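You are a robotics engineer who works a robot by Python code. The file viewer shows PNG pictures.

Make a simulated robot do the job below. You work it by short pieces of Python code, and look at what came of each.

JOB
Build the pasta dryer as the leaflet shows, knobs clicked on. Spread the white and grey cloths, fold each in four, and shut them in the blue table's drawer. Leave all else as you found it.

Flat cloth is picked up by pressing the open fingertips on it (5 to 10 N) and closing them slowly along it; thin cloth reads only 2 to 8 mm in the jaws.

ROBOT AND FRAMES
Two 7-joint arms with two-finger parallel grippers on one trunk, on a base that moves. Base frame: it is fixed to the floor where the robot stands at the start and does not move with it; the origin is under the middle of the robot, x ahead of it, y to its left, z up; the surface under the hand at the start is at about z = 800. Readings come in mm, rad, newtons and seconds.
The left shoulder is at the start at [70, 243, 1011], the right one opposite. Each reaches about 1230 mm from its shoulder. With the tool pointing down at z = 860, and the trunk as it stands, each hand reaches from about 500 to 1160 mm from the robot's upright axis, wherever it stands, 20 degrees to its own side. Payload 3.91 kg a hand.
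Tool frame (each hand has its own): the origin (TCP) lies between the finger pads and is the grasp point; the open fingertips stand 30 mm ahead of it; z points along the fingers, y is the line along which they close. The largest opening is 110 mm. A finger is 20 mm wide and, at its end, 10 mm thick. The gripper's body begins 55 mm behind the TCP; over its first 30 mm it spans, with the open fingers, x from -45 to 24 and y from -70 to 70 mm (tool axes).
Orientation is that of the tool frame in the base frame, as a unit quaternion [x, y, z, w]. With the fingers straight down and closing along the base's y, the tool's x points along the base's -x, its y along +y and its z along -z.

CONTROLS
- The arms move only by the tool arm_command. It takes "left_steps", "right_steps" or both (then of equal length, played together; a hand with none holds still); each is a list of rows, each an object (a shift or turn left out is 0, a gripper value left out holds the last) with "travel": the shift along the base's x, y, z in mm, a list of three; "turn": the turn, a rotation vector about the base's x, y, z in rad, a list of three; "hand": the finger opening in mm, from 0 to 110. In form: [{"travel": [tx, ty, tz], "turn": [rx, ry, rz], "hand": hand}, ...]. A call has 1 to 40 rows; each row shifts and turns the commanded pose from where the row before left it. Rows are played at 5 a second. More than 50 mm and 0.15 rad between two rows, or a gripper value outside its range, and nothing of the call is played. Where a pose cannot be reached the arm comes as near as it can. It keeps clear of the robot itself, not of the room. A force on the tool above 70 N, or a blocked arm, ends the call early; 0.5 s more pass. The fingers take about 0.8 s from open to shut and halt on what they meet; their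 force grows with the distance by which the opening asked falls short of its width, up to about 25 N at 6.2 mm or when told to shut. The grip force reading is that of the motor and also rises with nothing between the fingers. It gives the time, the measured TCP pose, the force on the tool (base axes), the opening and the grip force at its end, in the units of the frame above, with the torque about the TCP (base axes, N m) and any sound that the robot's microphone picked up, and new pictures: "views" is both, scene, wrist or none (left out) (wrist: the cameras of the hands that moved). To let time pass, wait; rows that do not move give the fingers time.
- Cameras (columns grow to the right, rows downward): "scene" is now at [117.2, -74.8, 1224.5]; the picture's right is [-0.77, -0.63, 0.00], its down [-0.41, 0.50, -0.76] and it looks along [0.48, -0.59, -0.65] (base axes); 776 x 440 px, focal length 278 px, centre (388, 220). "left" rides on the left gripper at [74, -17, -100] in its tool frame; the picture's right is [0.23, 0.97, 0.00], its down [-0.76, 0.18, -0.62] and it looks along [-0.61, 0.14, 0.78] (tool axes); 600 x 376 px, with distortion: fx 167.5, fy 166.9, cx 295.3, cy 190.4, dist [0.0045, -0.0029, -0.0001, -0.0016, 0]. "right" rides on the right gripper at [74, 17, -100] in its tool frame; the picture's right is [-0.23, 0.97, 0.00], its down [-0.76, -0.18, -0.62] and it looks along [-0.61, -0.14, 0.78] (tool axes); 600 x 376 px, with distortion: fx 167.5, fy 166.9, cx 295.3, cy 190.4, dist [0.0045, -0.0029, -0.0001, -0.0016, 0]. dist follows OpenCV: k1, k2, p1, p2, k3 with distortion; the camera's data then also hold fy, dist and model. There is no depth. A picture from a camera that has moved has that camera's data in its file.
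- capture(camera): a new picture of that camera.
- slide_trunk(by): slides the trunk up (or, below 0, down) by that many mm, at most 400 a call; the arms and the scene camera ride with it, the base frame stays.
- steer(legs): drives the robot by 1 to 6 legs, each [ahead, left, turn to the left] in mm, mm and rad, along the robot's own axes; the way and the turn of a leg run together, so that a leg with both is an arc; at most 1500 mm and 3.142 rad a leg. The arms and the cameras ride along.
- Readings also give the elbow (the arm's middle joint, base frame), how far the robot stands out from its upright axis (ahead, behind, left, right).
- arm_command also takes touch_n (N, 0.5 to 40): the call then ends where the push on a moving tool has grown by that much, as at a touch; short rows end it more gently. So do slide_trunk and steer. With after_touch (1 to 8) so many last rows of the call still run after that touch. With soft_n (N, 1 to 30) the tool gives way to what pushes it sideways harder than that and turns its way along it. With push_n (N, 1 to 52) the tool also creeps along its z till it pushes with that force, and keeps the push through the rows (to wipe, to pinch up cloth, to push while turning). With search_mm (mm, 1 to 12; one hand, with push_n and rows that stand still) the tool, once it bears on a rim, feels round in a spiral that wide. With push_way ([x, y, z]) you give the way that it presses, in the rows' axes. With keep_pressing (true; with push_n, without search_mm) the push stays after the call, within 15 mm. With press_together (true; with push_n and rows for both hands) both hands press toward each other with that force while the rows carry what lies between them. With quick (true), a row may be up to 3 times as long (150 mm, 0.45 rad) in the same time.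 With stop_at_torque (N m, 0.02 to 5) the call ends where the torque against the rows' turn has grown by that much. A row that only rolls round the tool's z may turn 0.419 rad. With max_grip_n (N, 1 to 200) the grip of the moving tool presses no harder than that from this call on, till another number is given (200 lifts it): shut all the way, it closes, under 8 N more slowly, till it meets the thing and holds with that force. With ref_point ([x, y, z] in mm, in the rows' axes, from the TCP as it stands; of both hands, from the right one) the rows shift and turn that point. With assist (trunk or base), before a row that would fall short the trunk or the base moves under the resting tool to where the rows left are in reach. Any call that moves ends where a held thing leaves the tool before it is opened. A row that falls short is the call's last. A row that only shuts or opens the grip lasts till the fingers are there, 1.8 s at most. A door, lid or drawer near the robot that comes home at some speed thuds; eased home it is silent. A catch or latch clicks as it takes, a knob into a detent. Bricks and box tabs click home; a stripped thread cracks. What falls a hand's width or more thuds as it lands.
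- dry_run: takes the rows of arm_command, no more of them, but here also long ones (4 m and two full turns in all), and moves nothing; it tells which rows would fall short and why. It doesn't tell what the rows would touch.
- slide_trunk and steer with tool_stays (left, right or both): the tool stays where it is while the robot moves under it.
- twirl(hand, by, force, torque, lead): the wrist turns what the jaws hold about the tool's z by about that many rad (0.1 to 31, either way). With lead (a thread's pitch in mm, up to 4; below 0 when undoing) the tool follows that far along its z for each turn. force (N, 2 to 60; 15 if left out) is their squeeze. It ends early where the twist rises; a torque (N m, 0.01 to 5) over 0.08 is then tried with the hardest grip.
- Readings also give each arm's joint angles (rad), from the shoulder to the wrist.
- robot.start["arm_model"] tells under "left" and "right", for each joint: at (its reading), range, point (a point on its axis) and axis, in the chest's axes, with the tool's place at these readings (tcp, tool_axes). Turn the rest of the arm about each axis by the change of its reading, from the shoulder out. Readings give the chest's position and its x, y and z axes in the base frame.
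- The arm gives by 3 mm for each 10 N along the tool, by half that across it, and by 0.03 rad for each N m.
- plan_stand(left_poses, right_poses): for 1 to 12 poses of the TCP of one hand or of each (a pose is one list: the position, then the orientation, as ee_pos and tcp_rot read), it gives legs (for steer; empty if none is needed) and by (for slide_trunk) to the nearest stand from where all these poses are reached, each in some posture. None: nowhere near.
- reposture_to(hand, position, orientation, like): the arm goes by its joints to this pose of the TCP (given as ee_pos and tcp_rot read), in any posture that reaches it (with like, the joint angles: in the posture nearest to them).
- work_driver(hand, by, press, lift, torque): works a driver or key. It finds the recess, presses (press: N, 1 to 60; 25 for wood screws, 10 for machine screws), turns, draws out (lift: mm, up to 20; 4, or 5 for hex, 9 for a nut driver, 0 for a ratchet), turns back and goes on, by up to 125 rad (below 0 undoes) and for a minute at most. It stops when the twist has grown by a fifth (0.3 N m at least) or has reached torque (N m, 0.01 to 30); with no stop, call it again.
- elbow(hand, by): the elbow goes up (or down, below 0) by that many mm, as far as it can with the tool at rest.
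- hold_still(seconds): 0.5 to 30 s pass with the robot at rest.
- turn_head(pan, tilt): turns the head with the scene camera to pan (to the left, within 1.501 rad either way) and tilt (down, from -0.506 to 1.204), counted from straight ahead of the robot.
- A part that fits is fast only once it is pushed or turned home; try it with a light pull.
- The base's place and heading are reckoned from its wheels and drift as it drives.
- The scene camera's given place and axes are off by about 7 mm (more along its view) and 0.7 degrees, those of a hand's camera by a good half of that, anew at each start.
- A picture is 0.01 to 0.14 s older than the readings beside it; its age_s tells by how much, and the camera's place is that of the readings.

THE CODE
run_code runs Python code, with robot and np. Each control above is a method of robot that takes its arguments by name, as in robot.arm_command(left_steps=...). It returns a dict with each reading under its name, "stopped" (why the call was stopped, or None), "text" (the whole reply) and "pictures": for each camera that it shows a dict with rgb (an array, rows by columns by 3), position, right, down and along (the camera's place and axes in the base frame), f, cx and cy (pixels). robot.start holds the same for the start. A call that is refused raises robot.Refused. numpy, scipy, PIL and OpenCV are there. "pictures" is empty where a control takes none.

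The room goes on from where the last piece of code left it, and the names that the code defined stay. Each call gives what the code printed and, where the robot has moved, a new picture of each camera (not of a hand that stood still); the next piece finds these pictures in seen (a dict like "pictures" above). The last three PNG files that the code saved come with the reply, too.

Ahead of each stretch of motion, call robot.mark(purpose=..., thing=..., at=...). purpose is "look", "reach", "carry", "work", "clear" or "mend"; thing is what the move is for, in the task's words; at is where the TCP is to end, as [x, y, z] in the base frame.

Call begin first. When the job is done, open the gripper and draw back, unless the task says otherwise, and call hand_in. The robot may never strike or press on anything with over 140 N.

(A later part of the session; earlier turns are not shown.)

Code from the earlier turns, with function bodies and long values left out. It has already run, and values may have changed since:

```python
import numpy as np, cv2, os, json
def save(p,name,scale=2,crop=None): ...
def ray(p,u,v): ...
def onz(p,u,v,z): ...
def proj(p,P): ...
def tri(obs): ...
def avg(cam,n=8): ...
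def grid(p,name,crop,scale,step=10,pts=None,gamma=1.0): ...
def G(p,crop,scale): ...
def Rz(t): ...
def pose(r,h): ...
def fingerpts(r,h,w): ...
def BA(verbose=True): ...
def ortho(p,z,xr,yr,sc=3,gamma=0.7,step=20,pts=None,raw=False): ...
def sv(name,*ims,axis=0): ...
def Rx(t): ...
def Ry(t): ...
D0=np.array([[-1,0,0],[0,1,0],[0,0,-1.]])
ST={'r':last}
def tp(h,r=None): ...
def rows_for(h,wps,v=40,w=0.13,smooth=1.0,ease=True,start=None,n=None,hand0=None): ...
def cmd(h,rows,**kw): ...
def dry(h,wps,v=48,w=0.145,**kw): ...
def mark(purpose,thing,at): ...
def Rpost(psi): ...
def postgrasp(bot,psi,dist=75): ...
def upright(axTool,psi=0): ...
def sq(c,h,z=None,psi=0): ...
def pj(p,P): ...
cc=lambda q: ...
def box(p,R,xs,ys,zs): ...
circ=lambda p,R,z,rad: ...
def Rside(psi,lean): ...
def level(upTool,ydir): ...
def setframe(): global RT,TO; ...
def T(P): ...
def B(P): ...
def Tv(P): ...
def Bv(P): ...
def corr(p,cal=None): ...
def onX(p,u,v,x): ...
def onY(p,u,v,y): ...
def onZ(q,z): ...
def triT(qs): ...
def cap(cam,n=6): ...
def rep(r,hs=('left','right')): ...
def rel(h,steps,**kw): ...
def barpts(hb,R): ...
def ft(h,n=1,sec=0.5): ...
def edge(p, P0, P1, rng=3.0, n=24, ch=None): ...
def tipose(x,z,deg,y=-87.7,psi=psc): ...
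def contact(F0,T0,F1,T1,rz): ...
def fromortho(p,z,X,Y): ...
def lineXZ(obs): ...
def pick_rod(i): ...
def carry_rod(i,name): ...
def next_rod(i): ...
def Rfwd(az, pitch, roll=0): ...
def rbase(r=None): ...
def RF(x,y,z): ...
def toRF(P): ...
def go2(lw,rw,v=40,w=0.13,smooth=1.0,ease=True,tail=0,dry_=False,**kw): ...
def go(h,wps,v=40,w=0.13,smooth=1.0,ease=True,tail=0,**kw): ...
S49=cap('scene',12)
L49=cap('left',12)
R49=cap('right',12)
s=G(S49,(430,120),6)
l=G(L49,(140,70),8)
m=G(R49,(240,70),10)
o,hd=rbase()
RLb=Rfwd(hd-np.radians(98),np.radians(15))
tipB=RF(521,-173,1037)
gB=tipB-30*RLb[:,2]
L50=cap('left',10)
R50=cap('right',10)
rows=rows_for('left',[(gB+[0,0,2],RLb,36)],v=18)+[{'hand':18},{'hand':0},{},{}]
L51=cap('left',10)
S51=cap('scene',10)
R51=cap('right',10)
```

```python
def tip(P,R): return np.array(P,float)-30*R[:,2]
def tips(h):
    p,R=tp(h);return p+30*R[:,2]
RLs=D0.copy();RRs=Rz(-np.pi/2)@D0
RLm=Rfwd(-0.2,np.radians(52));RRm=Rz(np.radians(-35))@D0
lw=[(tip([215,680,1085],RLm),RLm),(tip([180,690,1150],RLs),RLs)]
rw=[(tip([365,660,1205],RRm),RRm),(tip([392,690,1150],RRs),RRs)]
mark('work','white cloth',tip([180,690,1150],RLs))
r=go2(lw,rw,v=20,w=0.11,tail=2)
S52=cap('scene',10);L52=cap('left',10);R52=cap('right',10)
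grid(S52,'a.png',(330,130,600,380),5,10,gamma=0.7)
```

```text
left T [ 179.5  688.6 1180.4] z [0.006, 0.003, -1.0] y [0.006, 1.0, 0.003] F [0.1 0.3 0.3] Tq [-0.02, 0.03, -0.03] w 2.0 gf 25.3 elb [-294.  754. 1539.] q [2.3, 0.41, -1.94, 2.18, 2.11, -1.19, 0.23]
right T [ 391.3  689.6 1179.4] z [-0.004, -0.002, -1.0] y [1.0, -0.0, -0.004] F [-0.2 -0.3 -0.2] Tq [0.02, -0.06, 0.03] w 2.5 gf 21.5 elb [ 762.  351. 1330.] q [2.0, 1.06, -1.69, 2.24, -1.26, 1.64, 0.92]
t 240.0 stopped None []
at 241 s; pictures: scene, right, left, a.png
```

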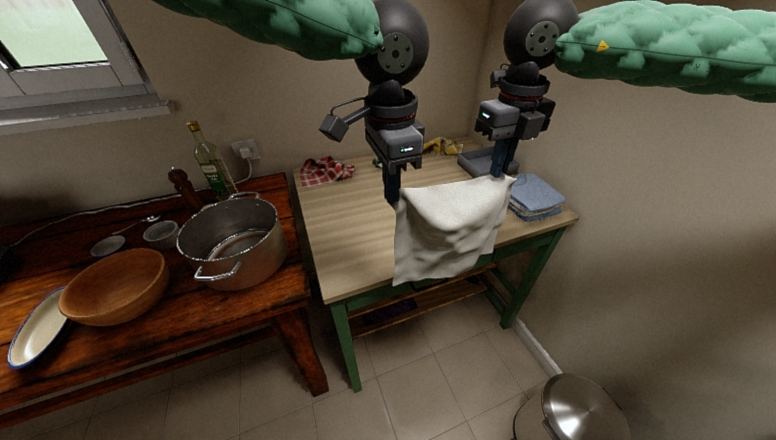

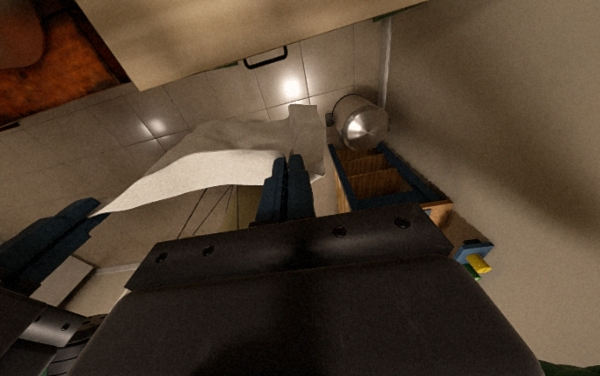

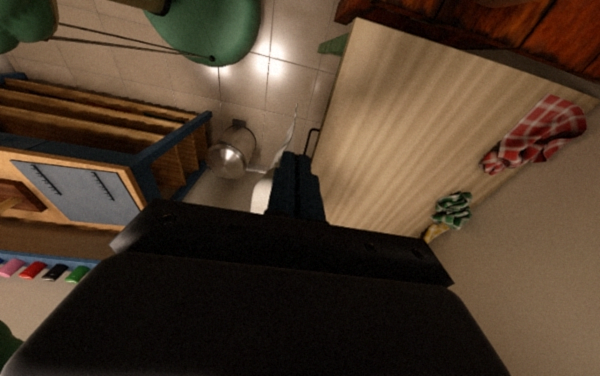

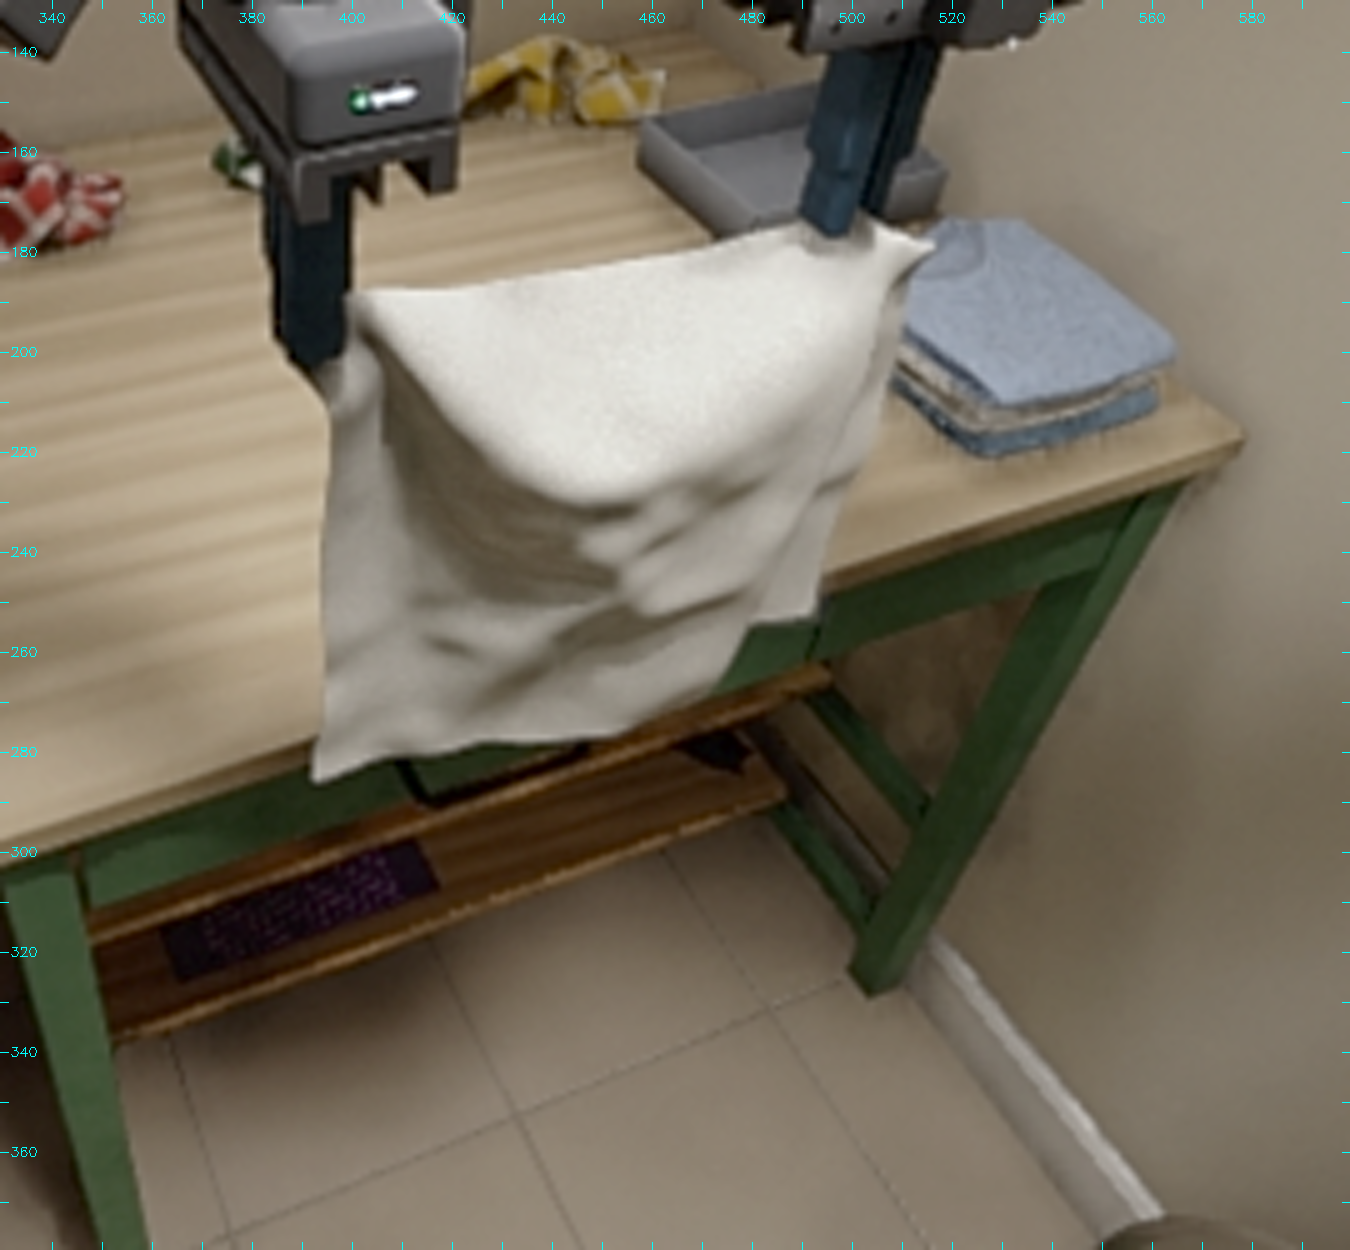

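```python
grid(L52,'a.png',(270,0,390,190),6,10,gamma=0.6)
grid(R52,'b.png',(70,30,350,230),5,10,gamma=0.6)
grid(S52,'c.png',(300,270,360,320),14,5,gamma=0.7)
```

```text
at 241 s; pictures: a.png, b.png, c.png
```

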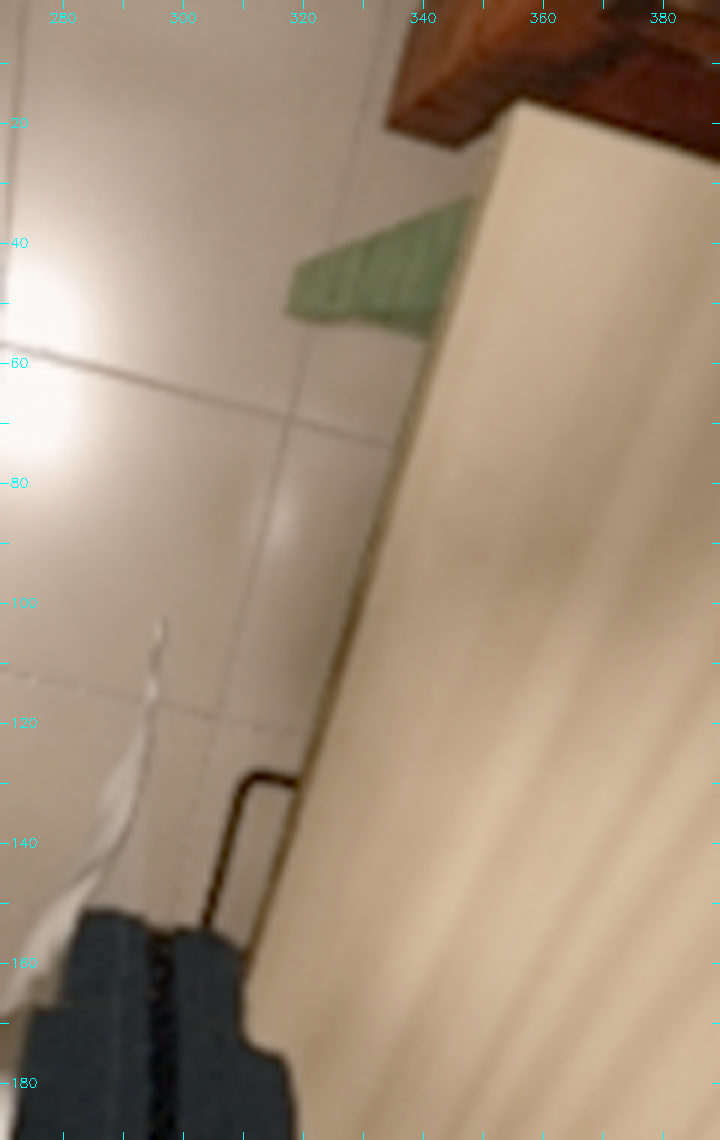

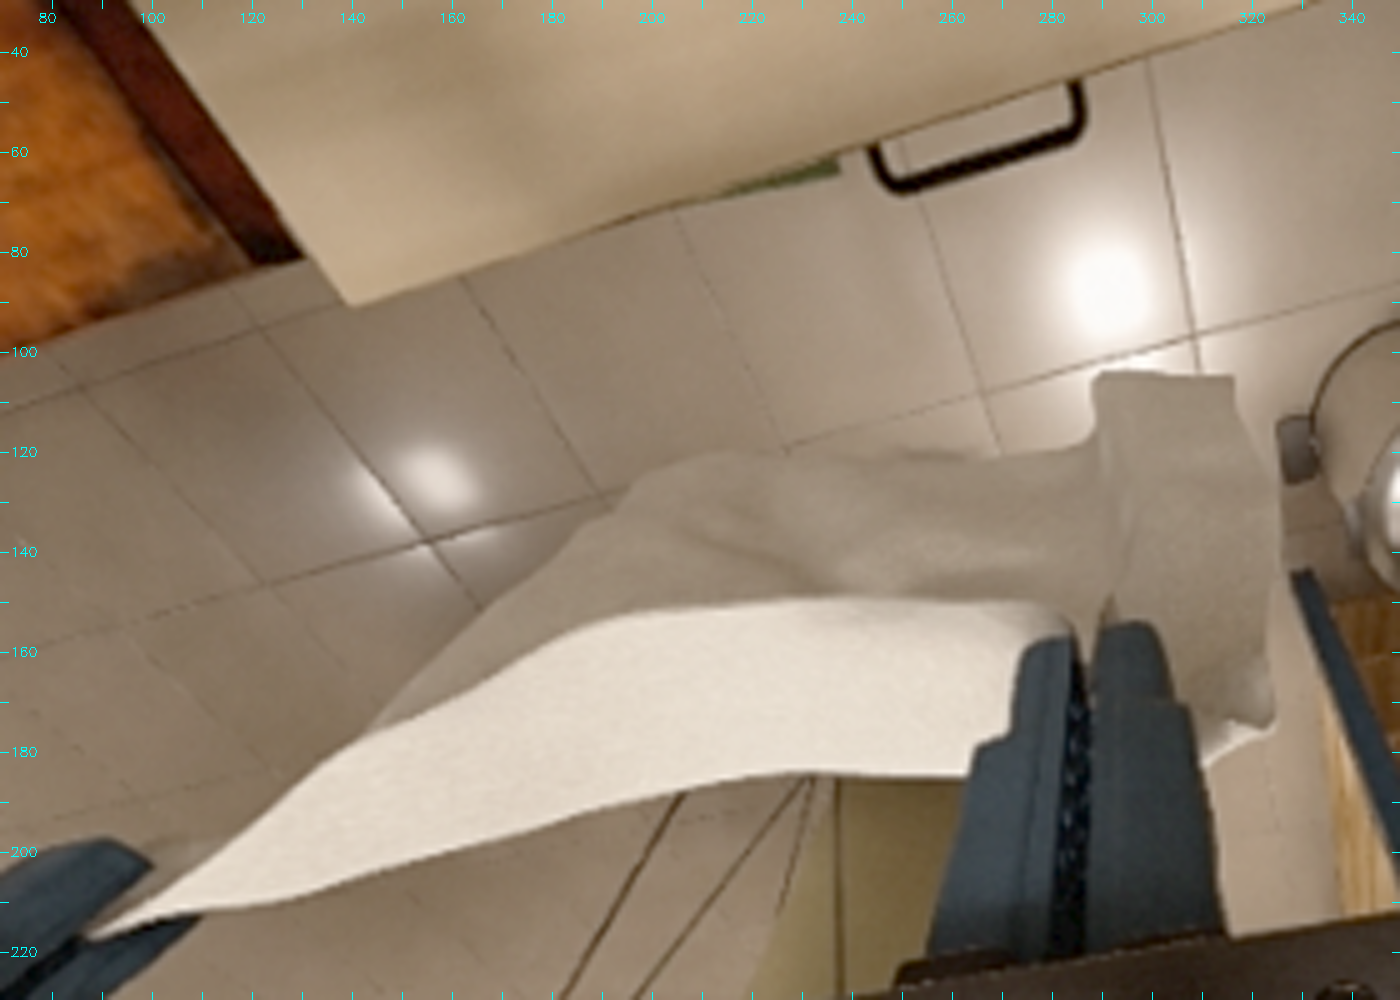

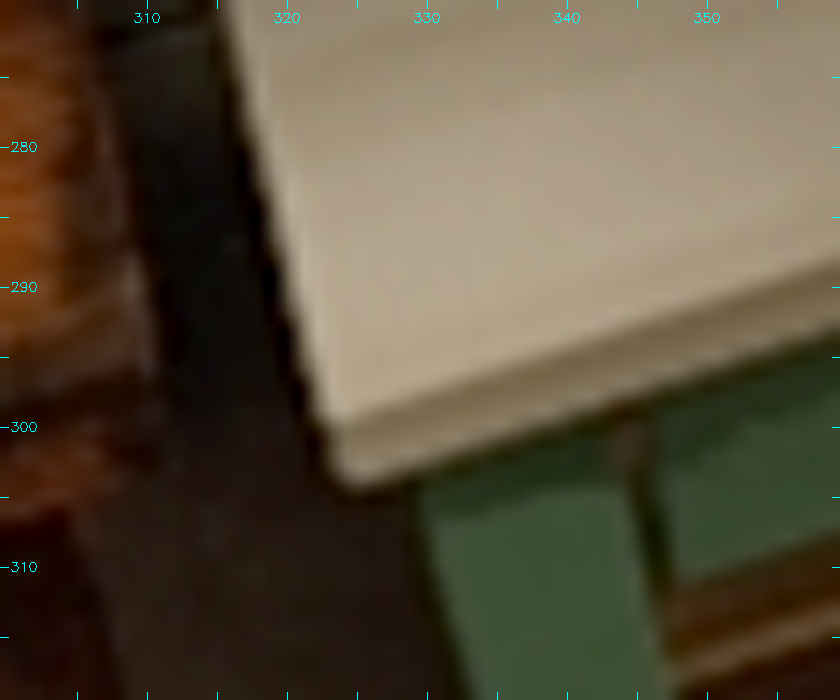

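```python
l=G(L52,(270,0),6);m=G(R52,(70,30),5);s=G(S52,(300,270),14);s2=G(S52,(330,130),5)
X,e=triT([l(520,99),m(355,306),s(322,425)]);print('FL',X,e,triT([l(520,99),m(355,306)]))
zg=X[2]
print([onZ(q,zg) for q in(l(255,960),m(1320,2),m(700,203),s2(1243,433),s2(0,835))])
print('stack',onZ(s2(995,457),zg),onZ(s2(893,388),zg),'tray',onZ(s2(720,243),zg),'red',onZ(s2(10,250),zg),onZ(s2(110,240),zg))
print('cloth BL',triT([s2(315,782),l(163,618)]),'BR',triT([s2(815,613),m(1232,378)]))
```

```text
FL [ 21.8 780.4 795.5] [array([-1.3,  0.7]), array([-1.7, -1. ]), array([0.1, 0.4])] (array([ 20.7, 780.3, 792.9]), [array([-1.4,  0.2]), array([-1.3, -1. ])])
[array([352.7, 786.2, 795.5]), array([501.9, 783.3, 795.5]), array([213.3, 777.9, 795.5]), array([912.3, 800.1, 795.5]), array([ 40.8, 785.2, 795.5])]
stack [735.6 840.8 795.5] [719.7 927.3 795.5] tray [ 710.8 1135.7  795.5] red [ 158.7 1338.4  795.5] [ 240.2 1323.1  795.5]
cloth BL (array([183.4, 694.9, 890.6]), [array([-0.3,  0.1]), array([-0.1,  0.3])]) BR (array([436.4, 678.7, 923.9]), [array([-0.1, -0. ]), array([0.1, 0. ])])
at 241 s; pictures: none, as the robot has not moved
```

```python
def lay(xl,xr,prof,RLs,RRs,v=22):
    lw=[(tip([xl,y,z],RLs),RLs) for y,z in prof];rw=[(tip([xr,y,z],RRs),RRs) for y,z in prof]
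    return go2(lw,rw,v=v,tail=2)
prof=[(735,1015),(820,997),(900,955),(970,890),(1025,835),(1066,810)]
mark('work','white cloth',[175,1066,840])
r=lay(174,398,prof,RLs,RRs)
S53=cap('scene',10);L53=cap('left',10);R53=cap('right',10)
sv('a.png',ortho(S53,796,(100,500),(750,1150),2.5,gamma=0.8,step=20))
```

```text
left T [ 173.6 1065.8  839.7] z [0.0, -0.002, -1.0] y [0.001, 1.0, -0.002] F [0.1 0.3 0.3] Tq [-0.04, 0.01, -0.03] w 2.0 gf 25.2 elb [-227.  866. 1282.] q [1.75, 0.34, -2.2, 1.42, 1.86, -1.04, -0.36]
right T [ 397.5 1066.5  840.3] z [-0.0, 0.003, -1.0] y [1.0, -0.0, -0.0] F [-0.5 -0.5  0. ] Tq [0.06, -0.09, 0.03] w 2.5 gf 21.3 elb [ 601.  619. 1180.] q [1.53, 0.5, -1.83, 1.29, -1.54, 1.28, 0.52]
t 247.5 stopped None []
at 248 s; pictures: scene, right, left, a.png
```

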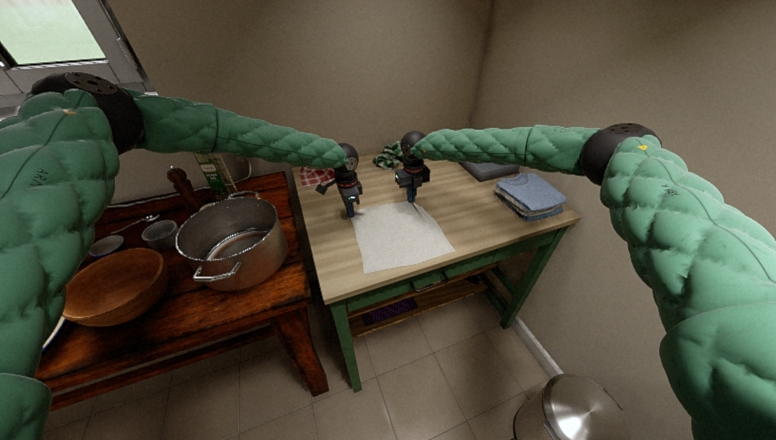

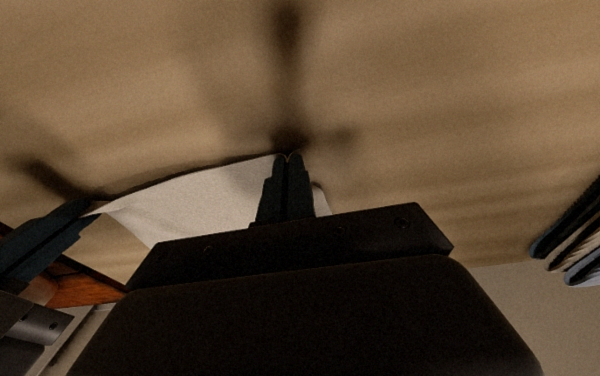

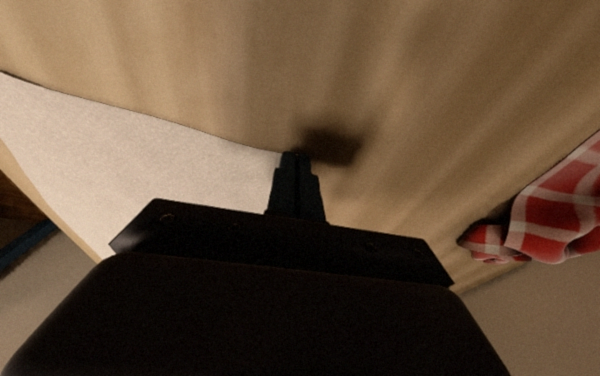

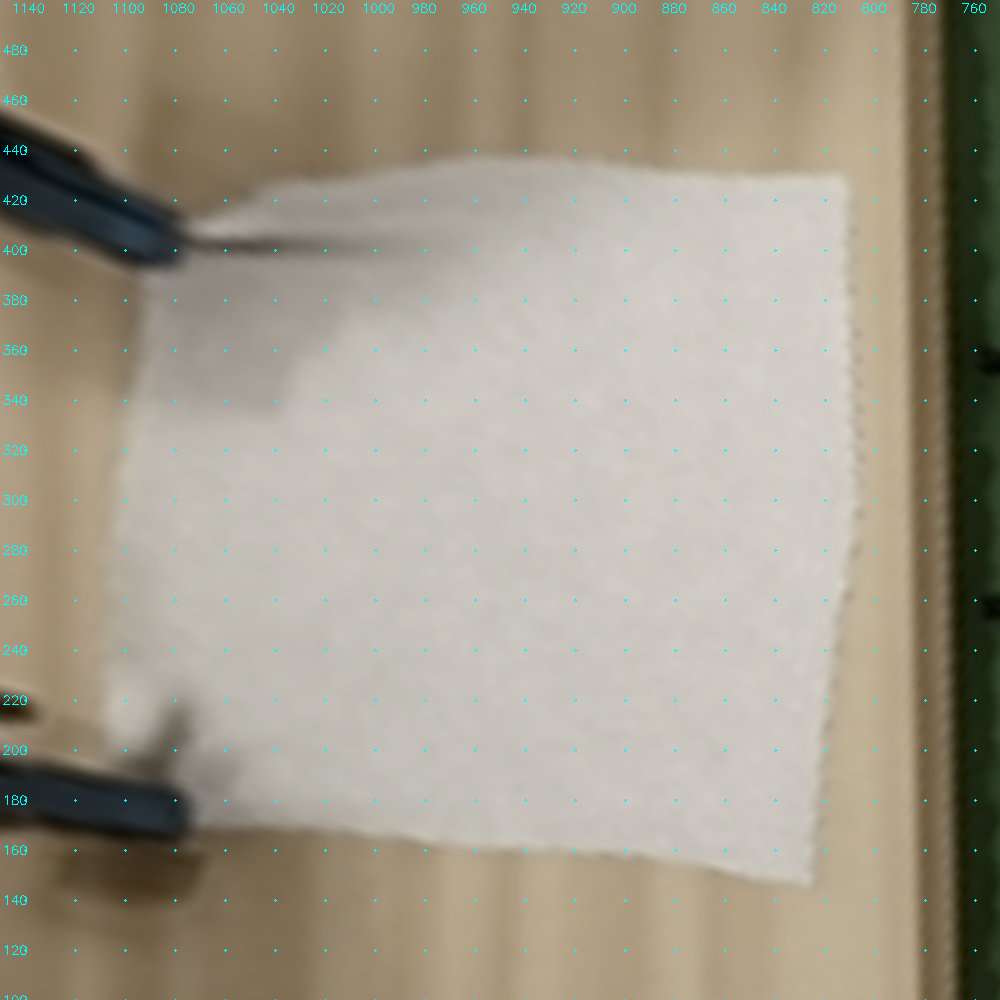

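```python
import inspect
print(tp('left'),tp('right'))
S54=cap('scene',3)
sv('s54.png',ortho(S54,795,(50,650),(720,1250),1.5))
```

```text
(array([ 173.6, 1065.8,  839.7]), array([[-1.,  0.,  0.],
       [ 0.,  1., -0.],
       [-0., -0., -1.]])) (array([ 397.5, 1066.5,  840.3]), array([[ 0.,  1., -0.],
       [ 1., -0.,  0.],
       [ 0., -0., -1.]]))
at 248 s; pictures: s54.png
```

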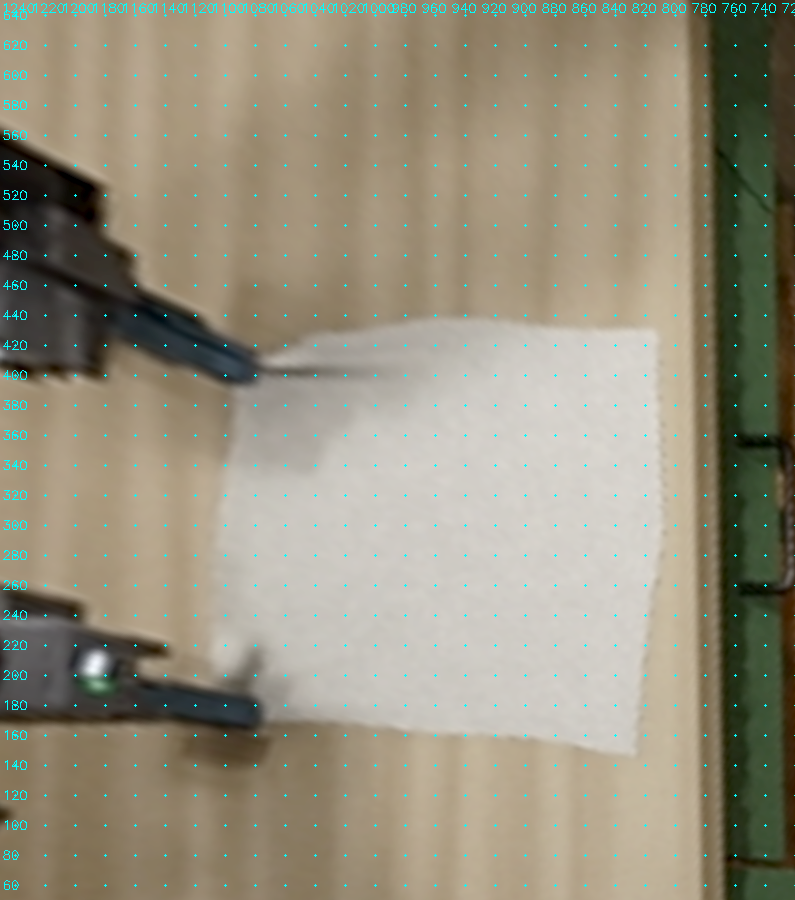

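```python
L54=cap('left',3);R54=cap('right',3)
grid(S54,'a.png',(200,60,620,400),2.6,20)
grid(L54,'b.png',(0,0,600,376),1.8,20)
grid(R54,'c.png',(0,0,600,376),1.8,20)
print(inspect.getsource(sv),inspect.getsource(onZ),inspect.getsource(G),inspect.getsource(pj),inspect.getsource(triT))
print(ST['r']['text'])
```

```text
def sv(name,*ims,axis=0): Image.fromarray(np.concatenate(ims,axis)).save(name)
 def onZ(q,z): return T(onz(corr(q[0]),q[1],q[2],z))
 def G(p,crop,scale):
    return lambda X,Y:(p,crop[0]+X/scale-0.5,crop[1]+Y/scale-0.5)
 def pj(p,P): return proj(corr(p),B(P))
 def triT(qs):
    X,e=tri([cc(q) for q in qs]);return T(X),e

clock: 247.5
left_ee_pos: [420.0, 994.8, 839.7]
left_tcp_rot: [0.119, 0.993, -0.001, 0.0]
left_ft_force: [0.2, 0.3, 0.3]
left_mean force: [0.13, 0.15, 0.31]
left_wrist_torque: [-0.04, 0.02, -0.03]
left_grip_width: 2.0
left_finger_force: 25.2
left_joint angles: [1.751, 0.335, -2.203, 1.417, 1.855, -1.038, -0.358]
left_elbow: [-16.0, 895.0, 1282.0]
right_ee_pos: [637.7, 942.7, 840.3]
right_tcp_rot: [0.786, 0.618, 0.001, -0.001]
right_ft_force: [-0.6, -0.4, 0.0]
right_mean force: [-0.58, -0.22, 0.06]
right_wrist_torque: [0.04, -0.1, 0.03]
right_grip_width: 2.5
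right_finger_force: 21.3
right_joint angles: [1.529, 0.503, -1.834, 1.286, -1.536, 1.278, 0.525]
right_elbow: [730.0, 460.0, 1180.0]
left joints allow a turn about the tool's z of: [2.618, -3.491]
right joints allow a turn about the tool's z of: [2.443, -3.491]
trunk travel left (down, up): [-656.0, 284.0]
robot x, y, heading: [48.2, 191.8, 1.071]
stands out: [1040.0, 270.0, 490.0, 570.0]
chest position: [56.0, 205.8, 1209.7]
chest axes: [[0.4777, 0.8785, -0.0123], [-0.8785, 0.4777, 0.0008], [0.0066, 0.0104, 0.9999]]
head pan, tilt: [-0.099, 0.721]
at 248 s; pictures: a.png, b.png, c.png
```

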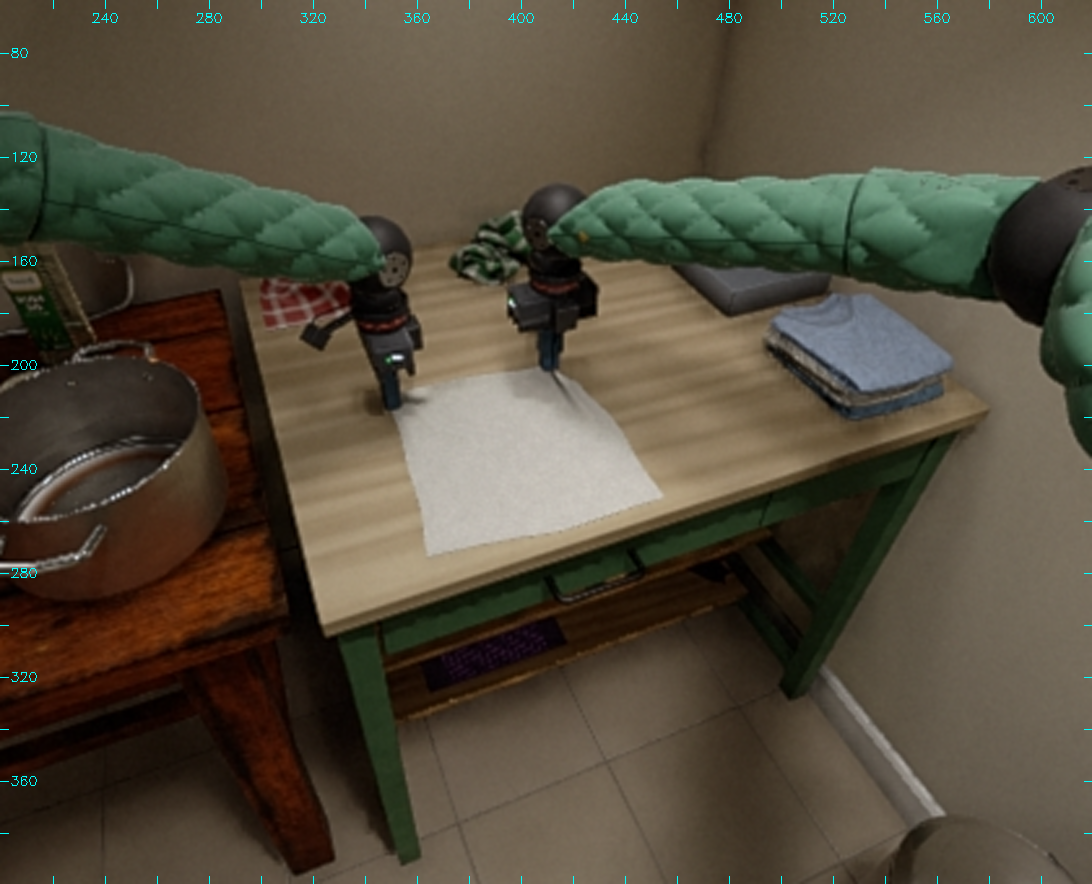

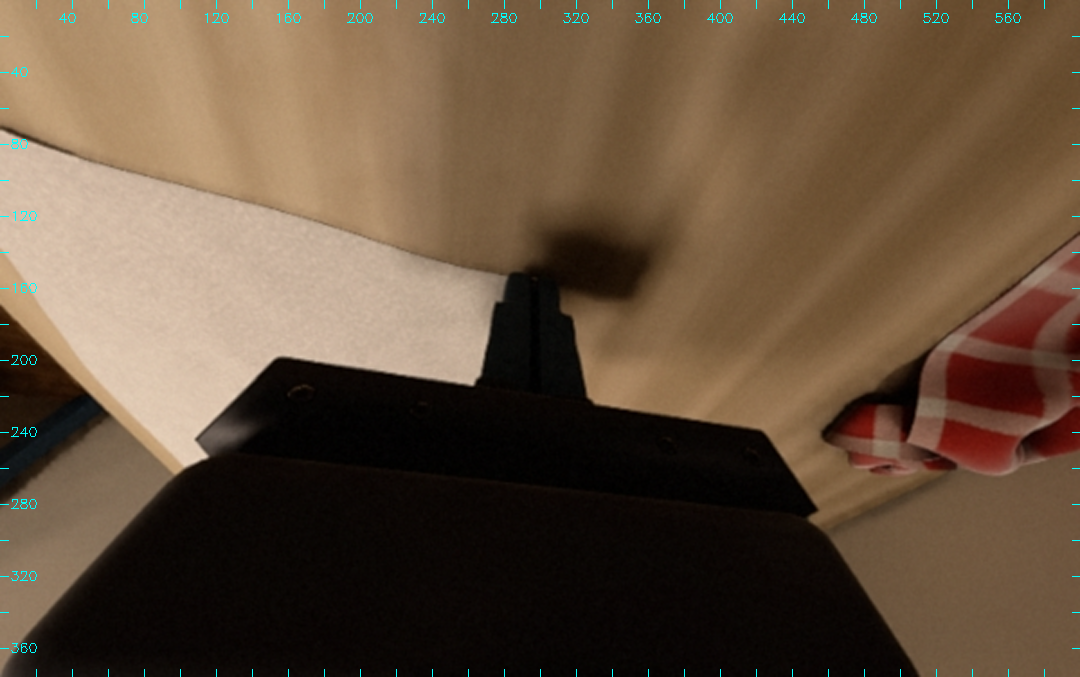

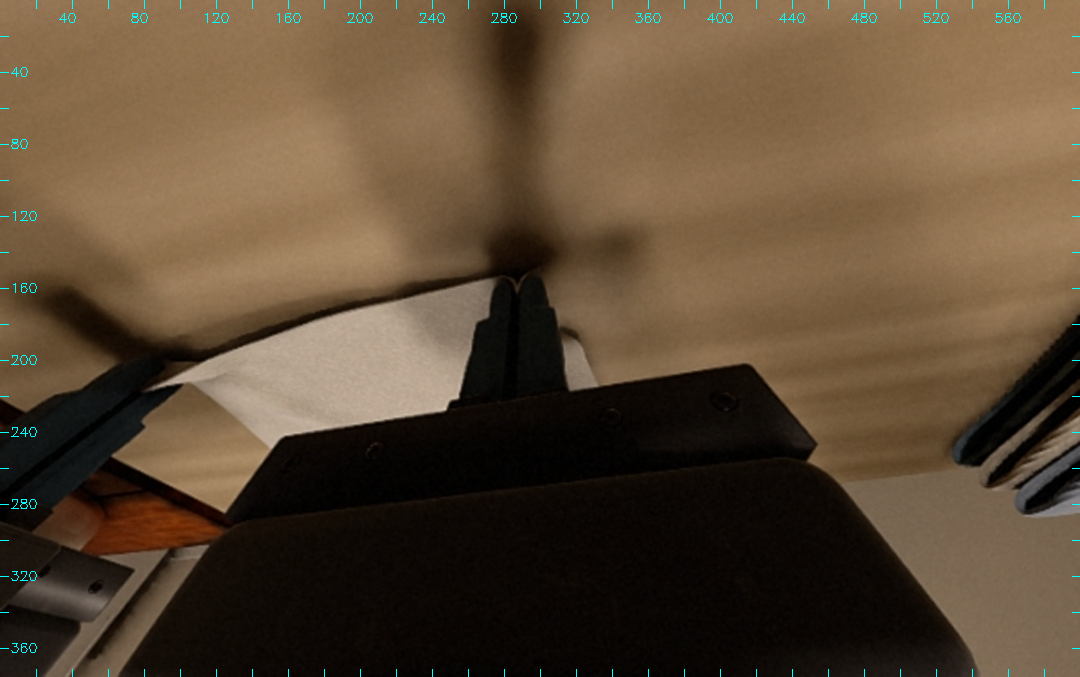

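```python
mark('clear','white cloth (spread)',[410,1072,885])
rl=[{'travel':[0,2,-4]},{'travel':[0,2,-3]},{'travel':[0,6,0],'hand':30},{'travel':[0,6,0],'hand':60},{'travel':[0,0,2]},{'travel':[0,0,14]},{'travel':[0,0,22]},{'travel':[0,0,14]},{},{}]
rr=[{'travel':[1,0,-4]},{'travel':[1,0,-4]},{'travel':[8,0,0],'hand':30},{'travel':[8,0,0],'hand':60},{'travel':[0,0,2]},{'travel':[0,0,14]},{'travel':[0,0,22]},{'travel':[0,0,14]},{},{}]
def cv(steps):
    out=[]
    for s_ in steps:
        d=dict(s_)
        if 'travel' in d: d['travel']=[float(x) for x in Bv(d['travel'])]
        if 'turn' in d: d['turn']=[float(x) for x in Bv(d['turn'])]
        out.append(d)
    return out
def rel2(l,r_,**kw):
    r=robot.arm_command(left_steps=cv(l),right_steps=cv(r_),**kw);ST['r']=r;rep(r);return r
rel2(rl,rr)
S55=cap('scene',4);L55=cap('left',3);R55=cap('right',3)
sv('s.png',ortho(S55,795,(100,500),(760,1160),2.2,step=40))
sv('l.png',ortho(L55,795,(100,300),(980,1160),3,step=20),ortho(R55,795,(300,500),(980,1160),3,step=20),axis=1)
```

```text
left T [ 173.9 1081.9  884.1] z [-0.001, -0.006, -1.0] y [-0.007, 1.0, -0.006] F [0.1 0.1 0.2] Tq [-0.01, 0.02, 0.0] w 59.5 gf 0.0 elb [-232.  864. 1301.] q [1.78, 0.34, -2.17, 1.4, 1.89, -1.1, -0.39]
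right T [ 416.  1066.9  883.4] z [0.003, -0.002, -1.0] y [1.0, -0.0, 0.003] F [-0.2 -0.3 -0.2] Tq [0.02, -0.06, 0.0] w 60.2 gf 0.1 elb [ 612.  611. 1201.] q [1.57, 0.53, -1.82, 1.3, -1.52, 1.33, 0.5]
t 249.7 stopped None []
at 250 s; pictures: scene, right, left, s.png, l.png
```

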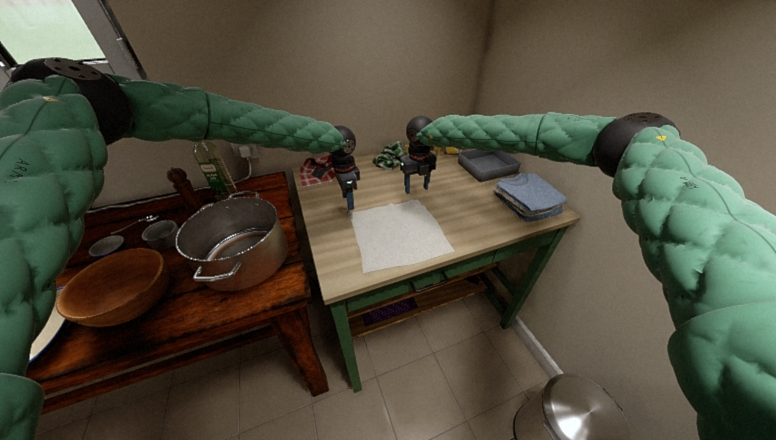

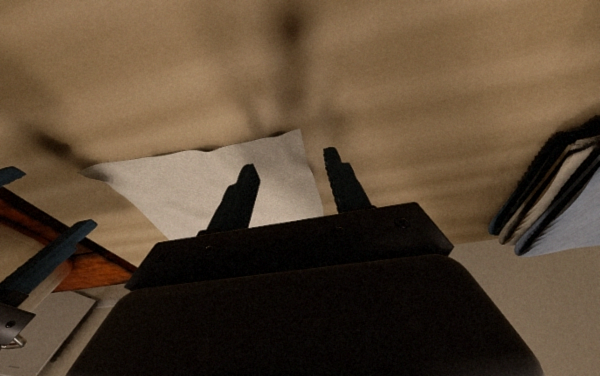

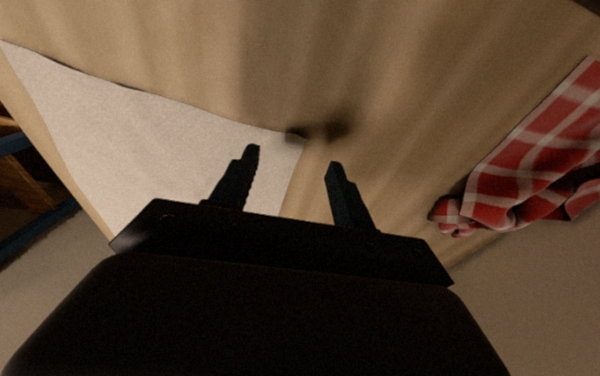

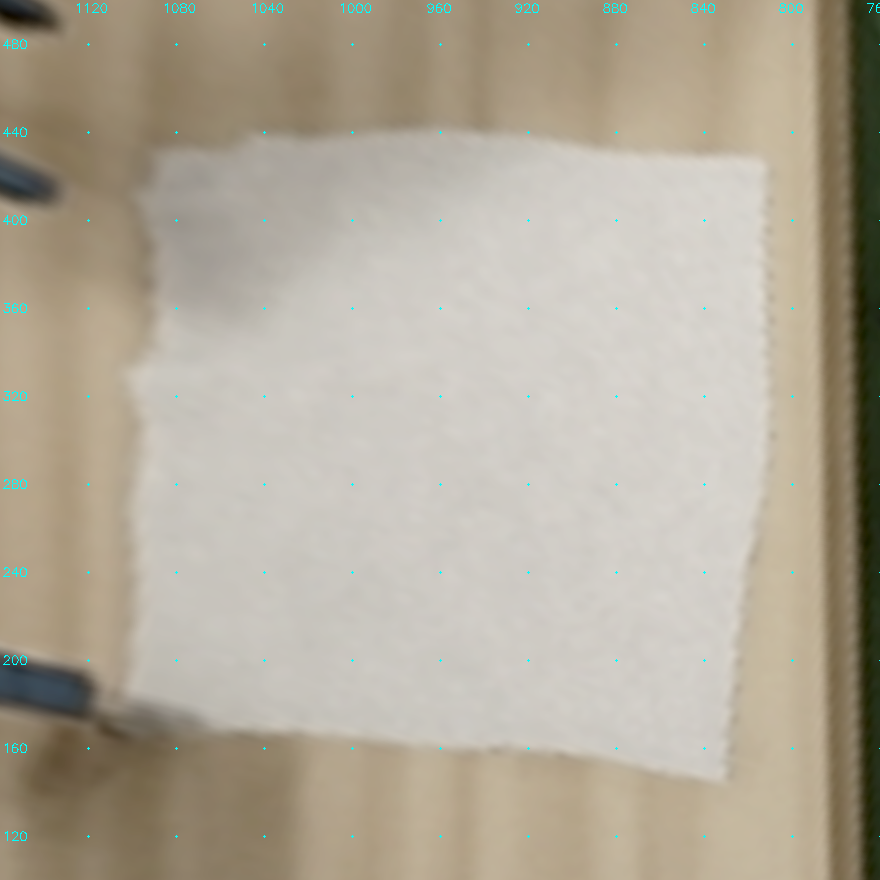

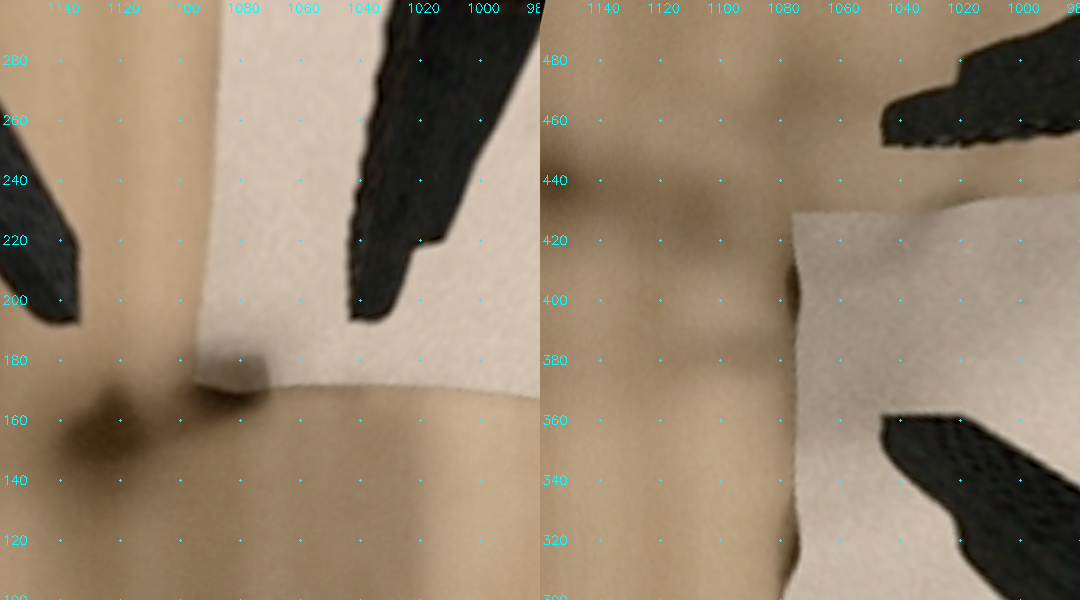

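```python
def cropim(p,c,half=20,sc=10,gamma=0.8):
    u,v=int(round(c[0])),int(round(c[1]))
    im=cv2.copyMakeBorder(p['rgb'],60,60,60,60,cv2.BORDER_CONSTANT)[v-half+60:v+half+60,u-half+60:u+half+60]
    im=(255*(im/255.)**gamma).astype(np.uint8)
    im=cv2.resize(im,None,fx=sc,fy=sc,interpolation=cv2.INTER_CUBIC)
    for k in range(2*half):
        if (u-half+k)%5==0:
            X=int((k+.5)*sc);cv2.line(im,(X,0),(X,6),(0,255,255),1)
            if (u-half+k)%10==0: cv2.putText(im,str(u-half+k),(X-14,18),cv2.FONT_HERSHEY_SIMPLEX,0.42,(0,255,255),1)
        if (v-half+k)%5==0:
            X=int((k+.5)*sc);cv2.line(im,(0,X),(6,X),(0,255,255),1)
            if (v-half+k)%10==0: cv2.putText(im,str(v-half+k),(8,X+4),cv2.FONT_HERSHEY_SIMPLEX,0.42,(0,255,255),1)
    cv2.drawMarker(im,(int((c[0]-u+half+.5)*sc),int((c[1]-v+half+.5)*sc)),(0,255,0),cv2.MARKER_CROSS,9,1)
    return im
ims=[]
for z in (795,800,805):
    ims.append(np.concatenate([ortho(S55,z,(130,460),(1040,1130),2,step=20),ortho(L55,z,(130,460),(1040,1130),2,step=20),ortho(R55,z,(130,460),(1040,1130),2,step=20)],1))
sv('a.png',*ims[:2],axis=1);sv('b.png',ims[2])
```

```text
at 250 s; pictures: a.png, b.png
```

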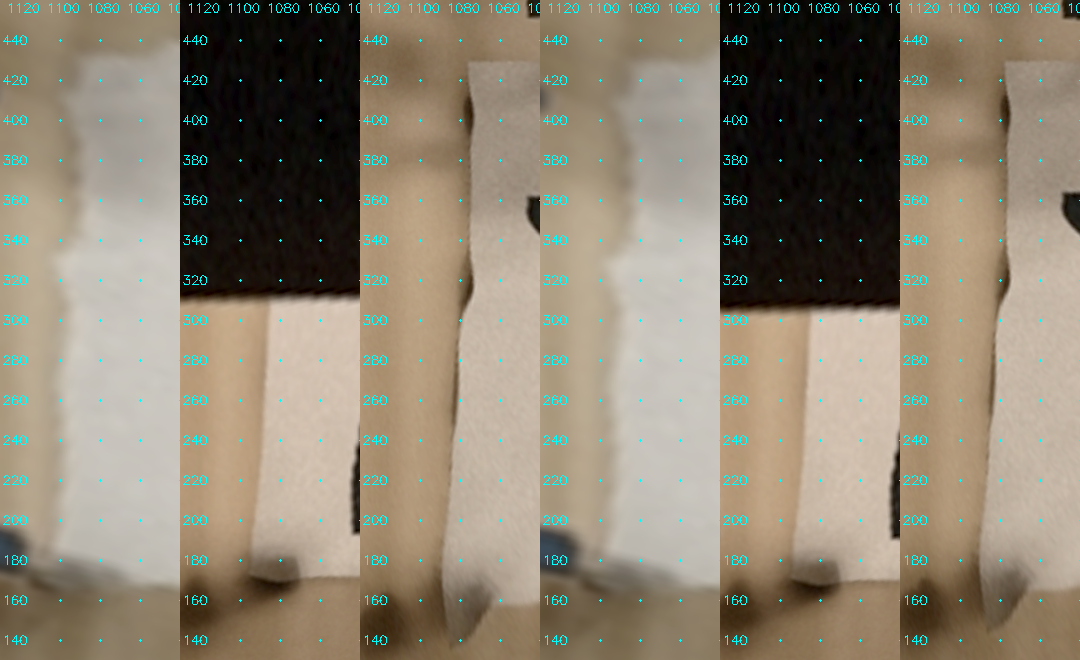

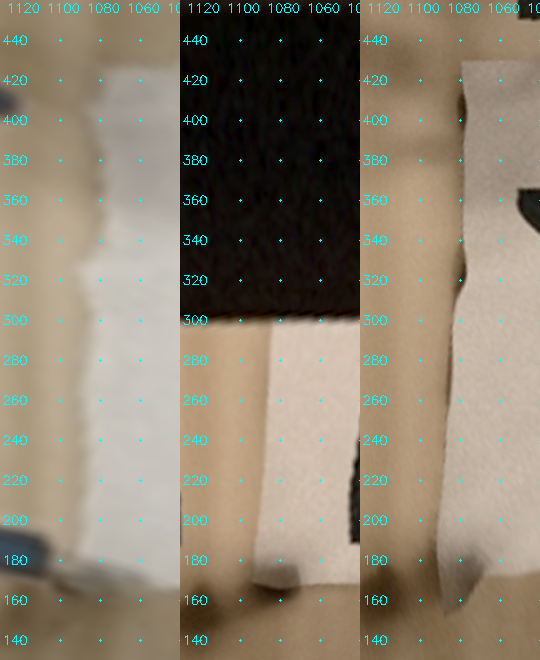

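```python
sv('s.png',ortho(S55,802,(100,500),(760,1160),2.2,step=20))
sv('l.png',ortho(L55,802,(120,300),(780,1120),3,step=20))
psi=np.radians(-3)
RLp=Rz(psi)@D0;RRp=Rz(psi)@Rz(np.pi)@D0
def lean(R,a,psi=psi): return Rz(psi)@Rx(a)@Rz(-psi)@R
print(lean(RLp,0.785)[:,2])
RRm=Rz(np.radians(-135))@D0
lw=[(tip([180,1065,806],RLp),RLp),(tip([174,950,895],lean(RLp,.4)),lean(RLp,.4)),(tip([163,862,815],lean(RLp,.785)),lean(RLp,.785))]
rw=[(tip([417,1053,806],RRp),RRp),(tip([417,938,895],lean(RRp,.4)),lean(RRp,.4)),(tip([413,850,815],lean(RRp,.785)),lean(RRp,.785))]
go2(lw,rw,dry_=True)
```

```text
[ 0.   0.7 -0.7]
21 every row is in reach
at 250 s; pictures: scene, s.png, l.png
```

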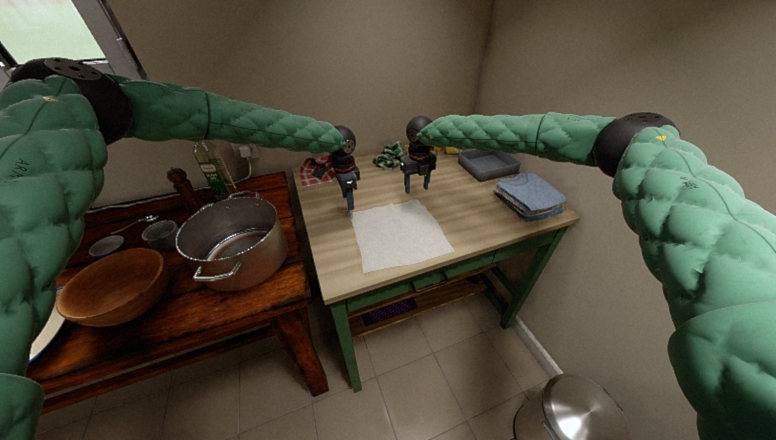

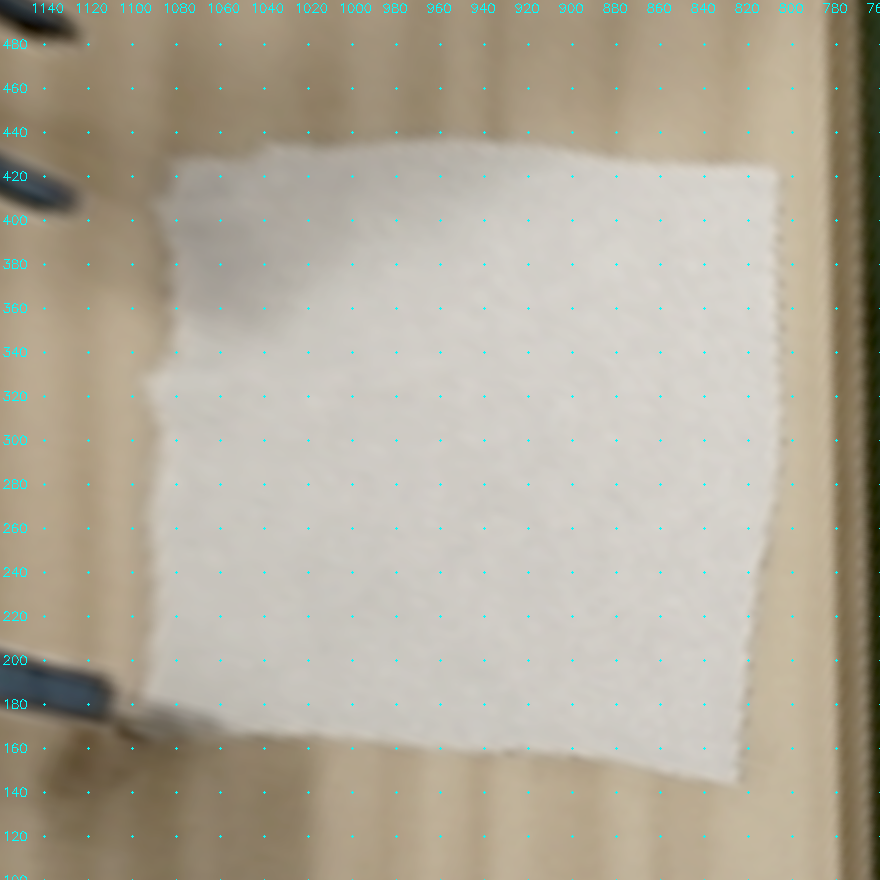

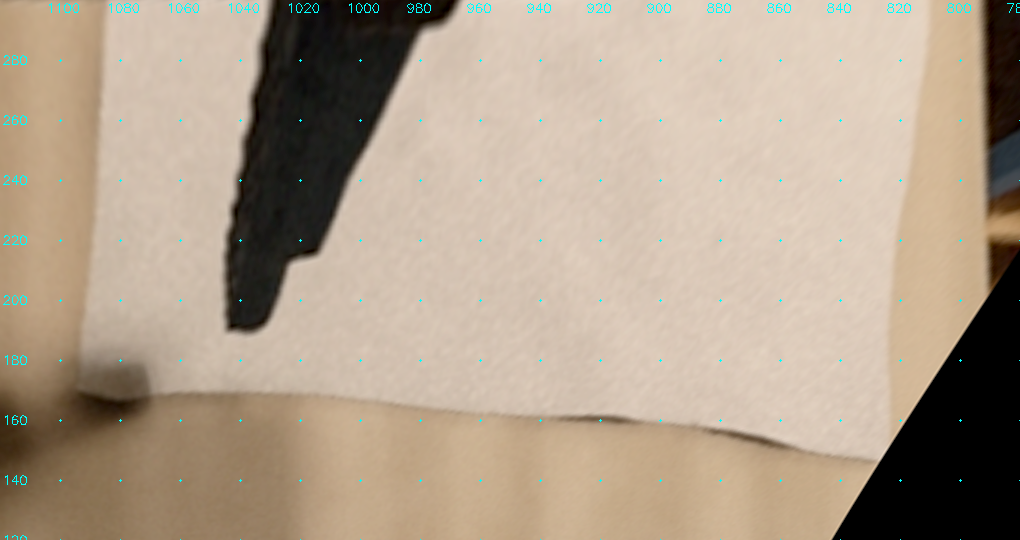

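```python
mark('reach','white cloth far corners',[417,1054,833])
lw=[(tip([180,1067,835],RLp),RLp,32),(tip([180,1066,807],RLp),RLp,32)]
Rm=Rz(np.radians(-170))@D0
rw=[(tip([417,1055,828],Rm),Rm,32),(tip([417,1054,807],RRp),RRp,32)]
go2(lw,rw,v=30,w=0.14,tail=1)
L56=cap('left',2);R56=cap('right',2)
sv('l.png',ortho(L56,802,(130,260),(1000,1130),4,step=20),ortho(R56,802,(340,470),(990,1120),4,step=20),axis=1)
```

```text
left T [ 180.3 1065.8  837.3] z [-0.002, 0.002, -1.0] y [0.059, 0.998, 0.002] F [0.2 0.1 0.5] Tq [0.0, 0.04, -0.01] w 32.2 gf 0.1 elb [-222.  867. 1279.] q [1.74, 0.32, -2.2, 1.41, 1.84, -1.04, -0.41]
right T [ 416.8 1053.9  836.8] z [0.0, -0.002, -1.0] y [-0.051, -0.999, 0.002] F [-0.3 -0.5  0. ] Tq [0.05, -0.07, 0.01] w 30.8 gf 0.0 elb [ 614.  609. 1189.] q [1.55, 0.53, -1.88, 1.31, -1.51, 1.25, 2.14]
t 253.1 stopped None []
at 253 s; pictures: scene, right, left, l.png
```

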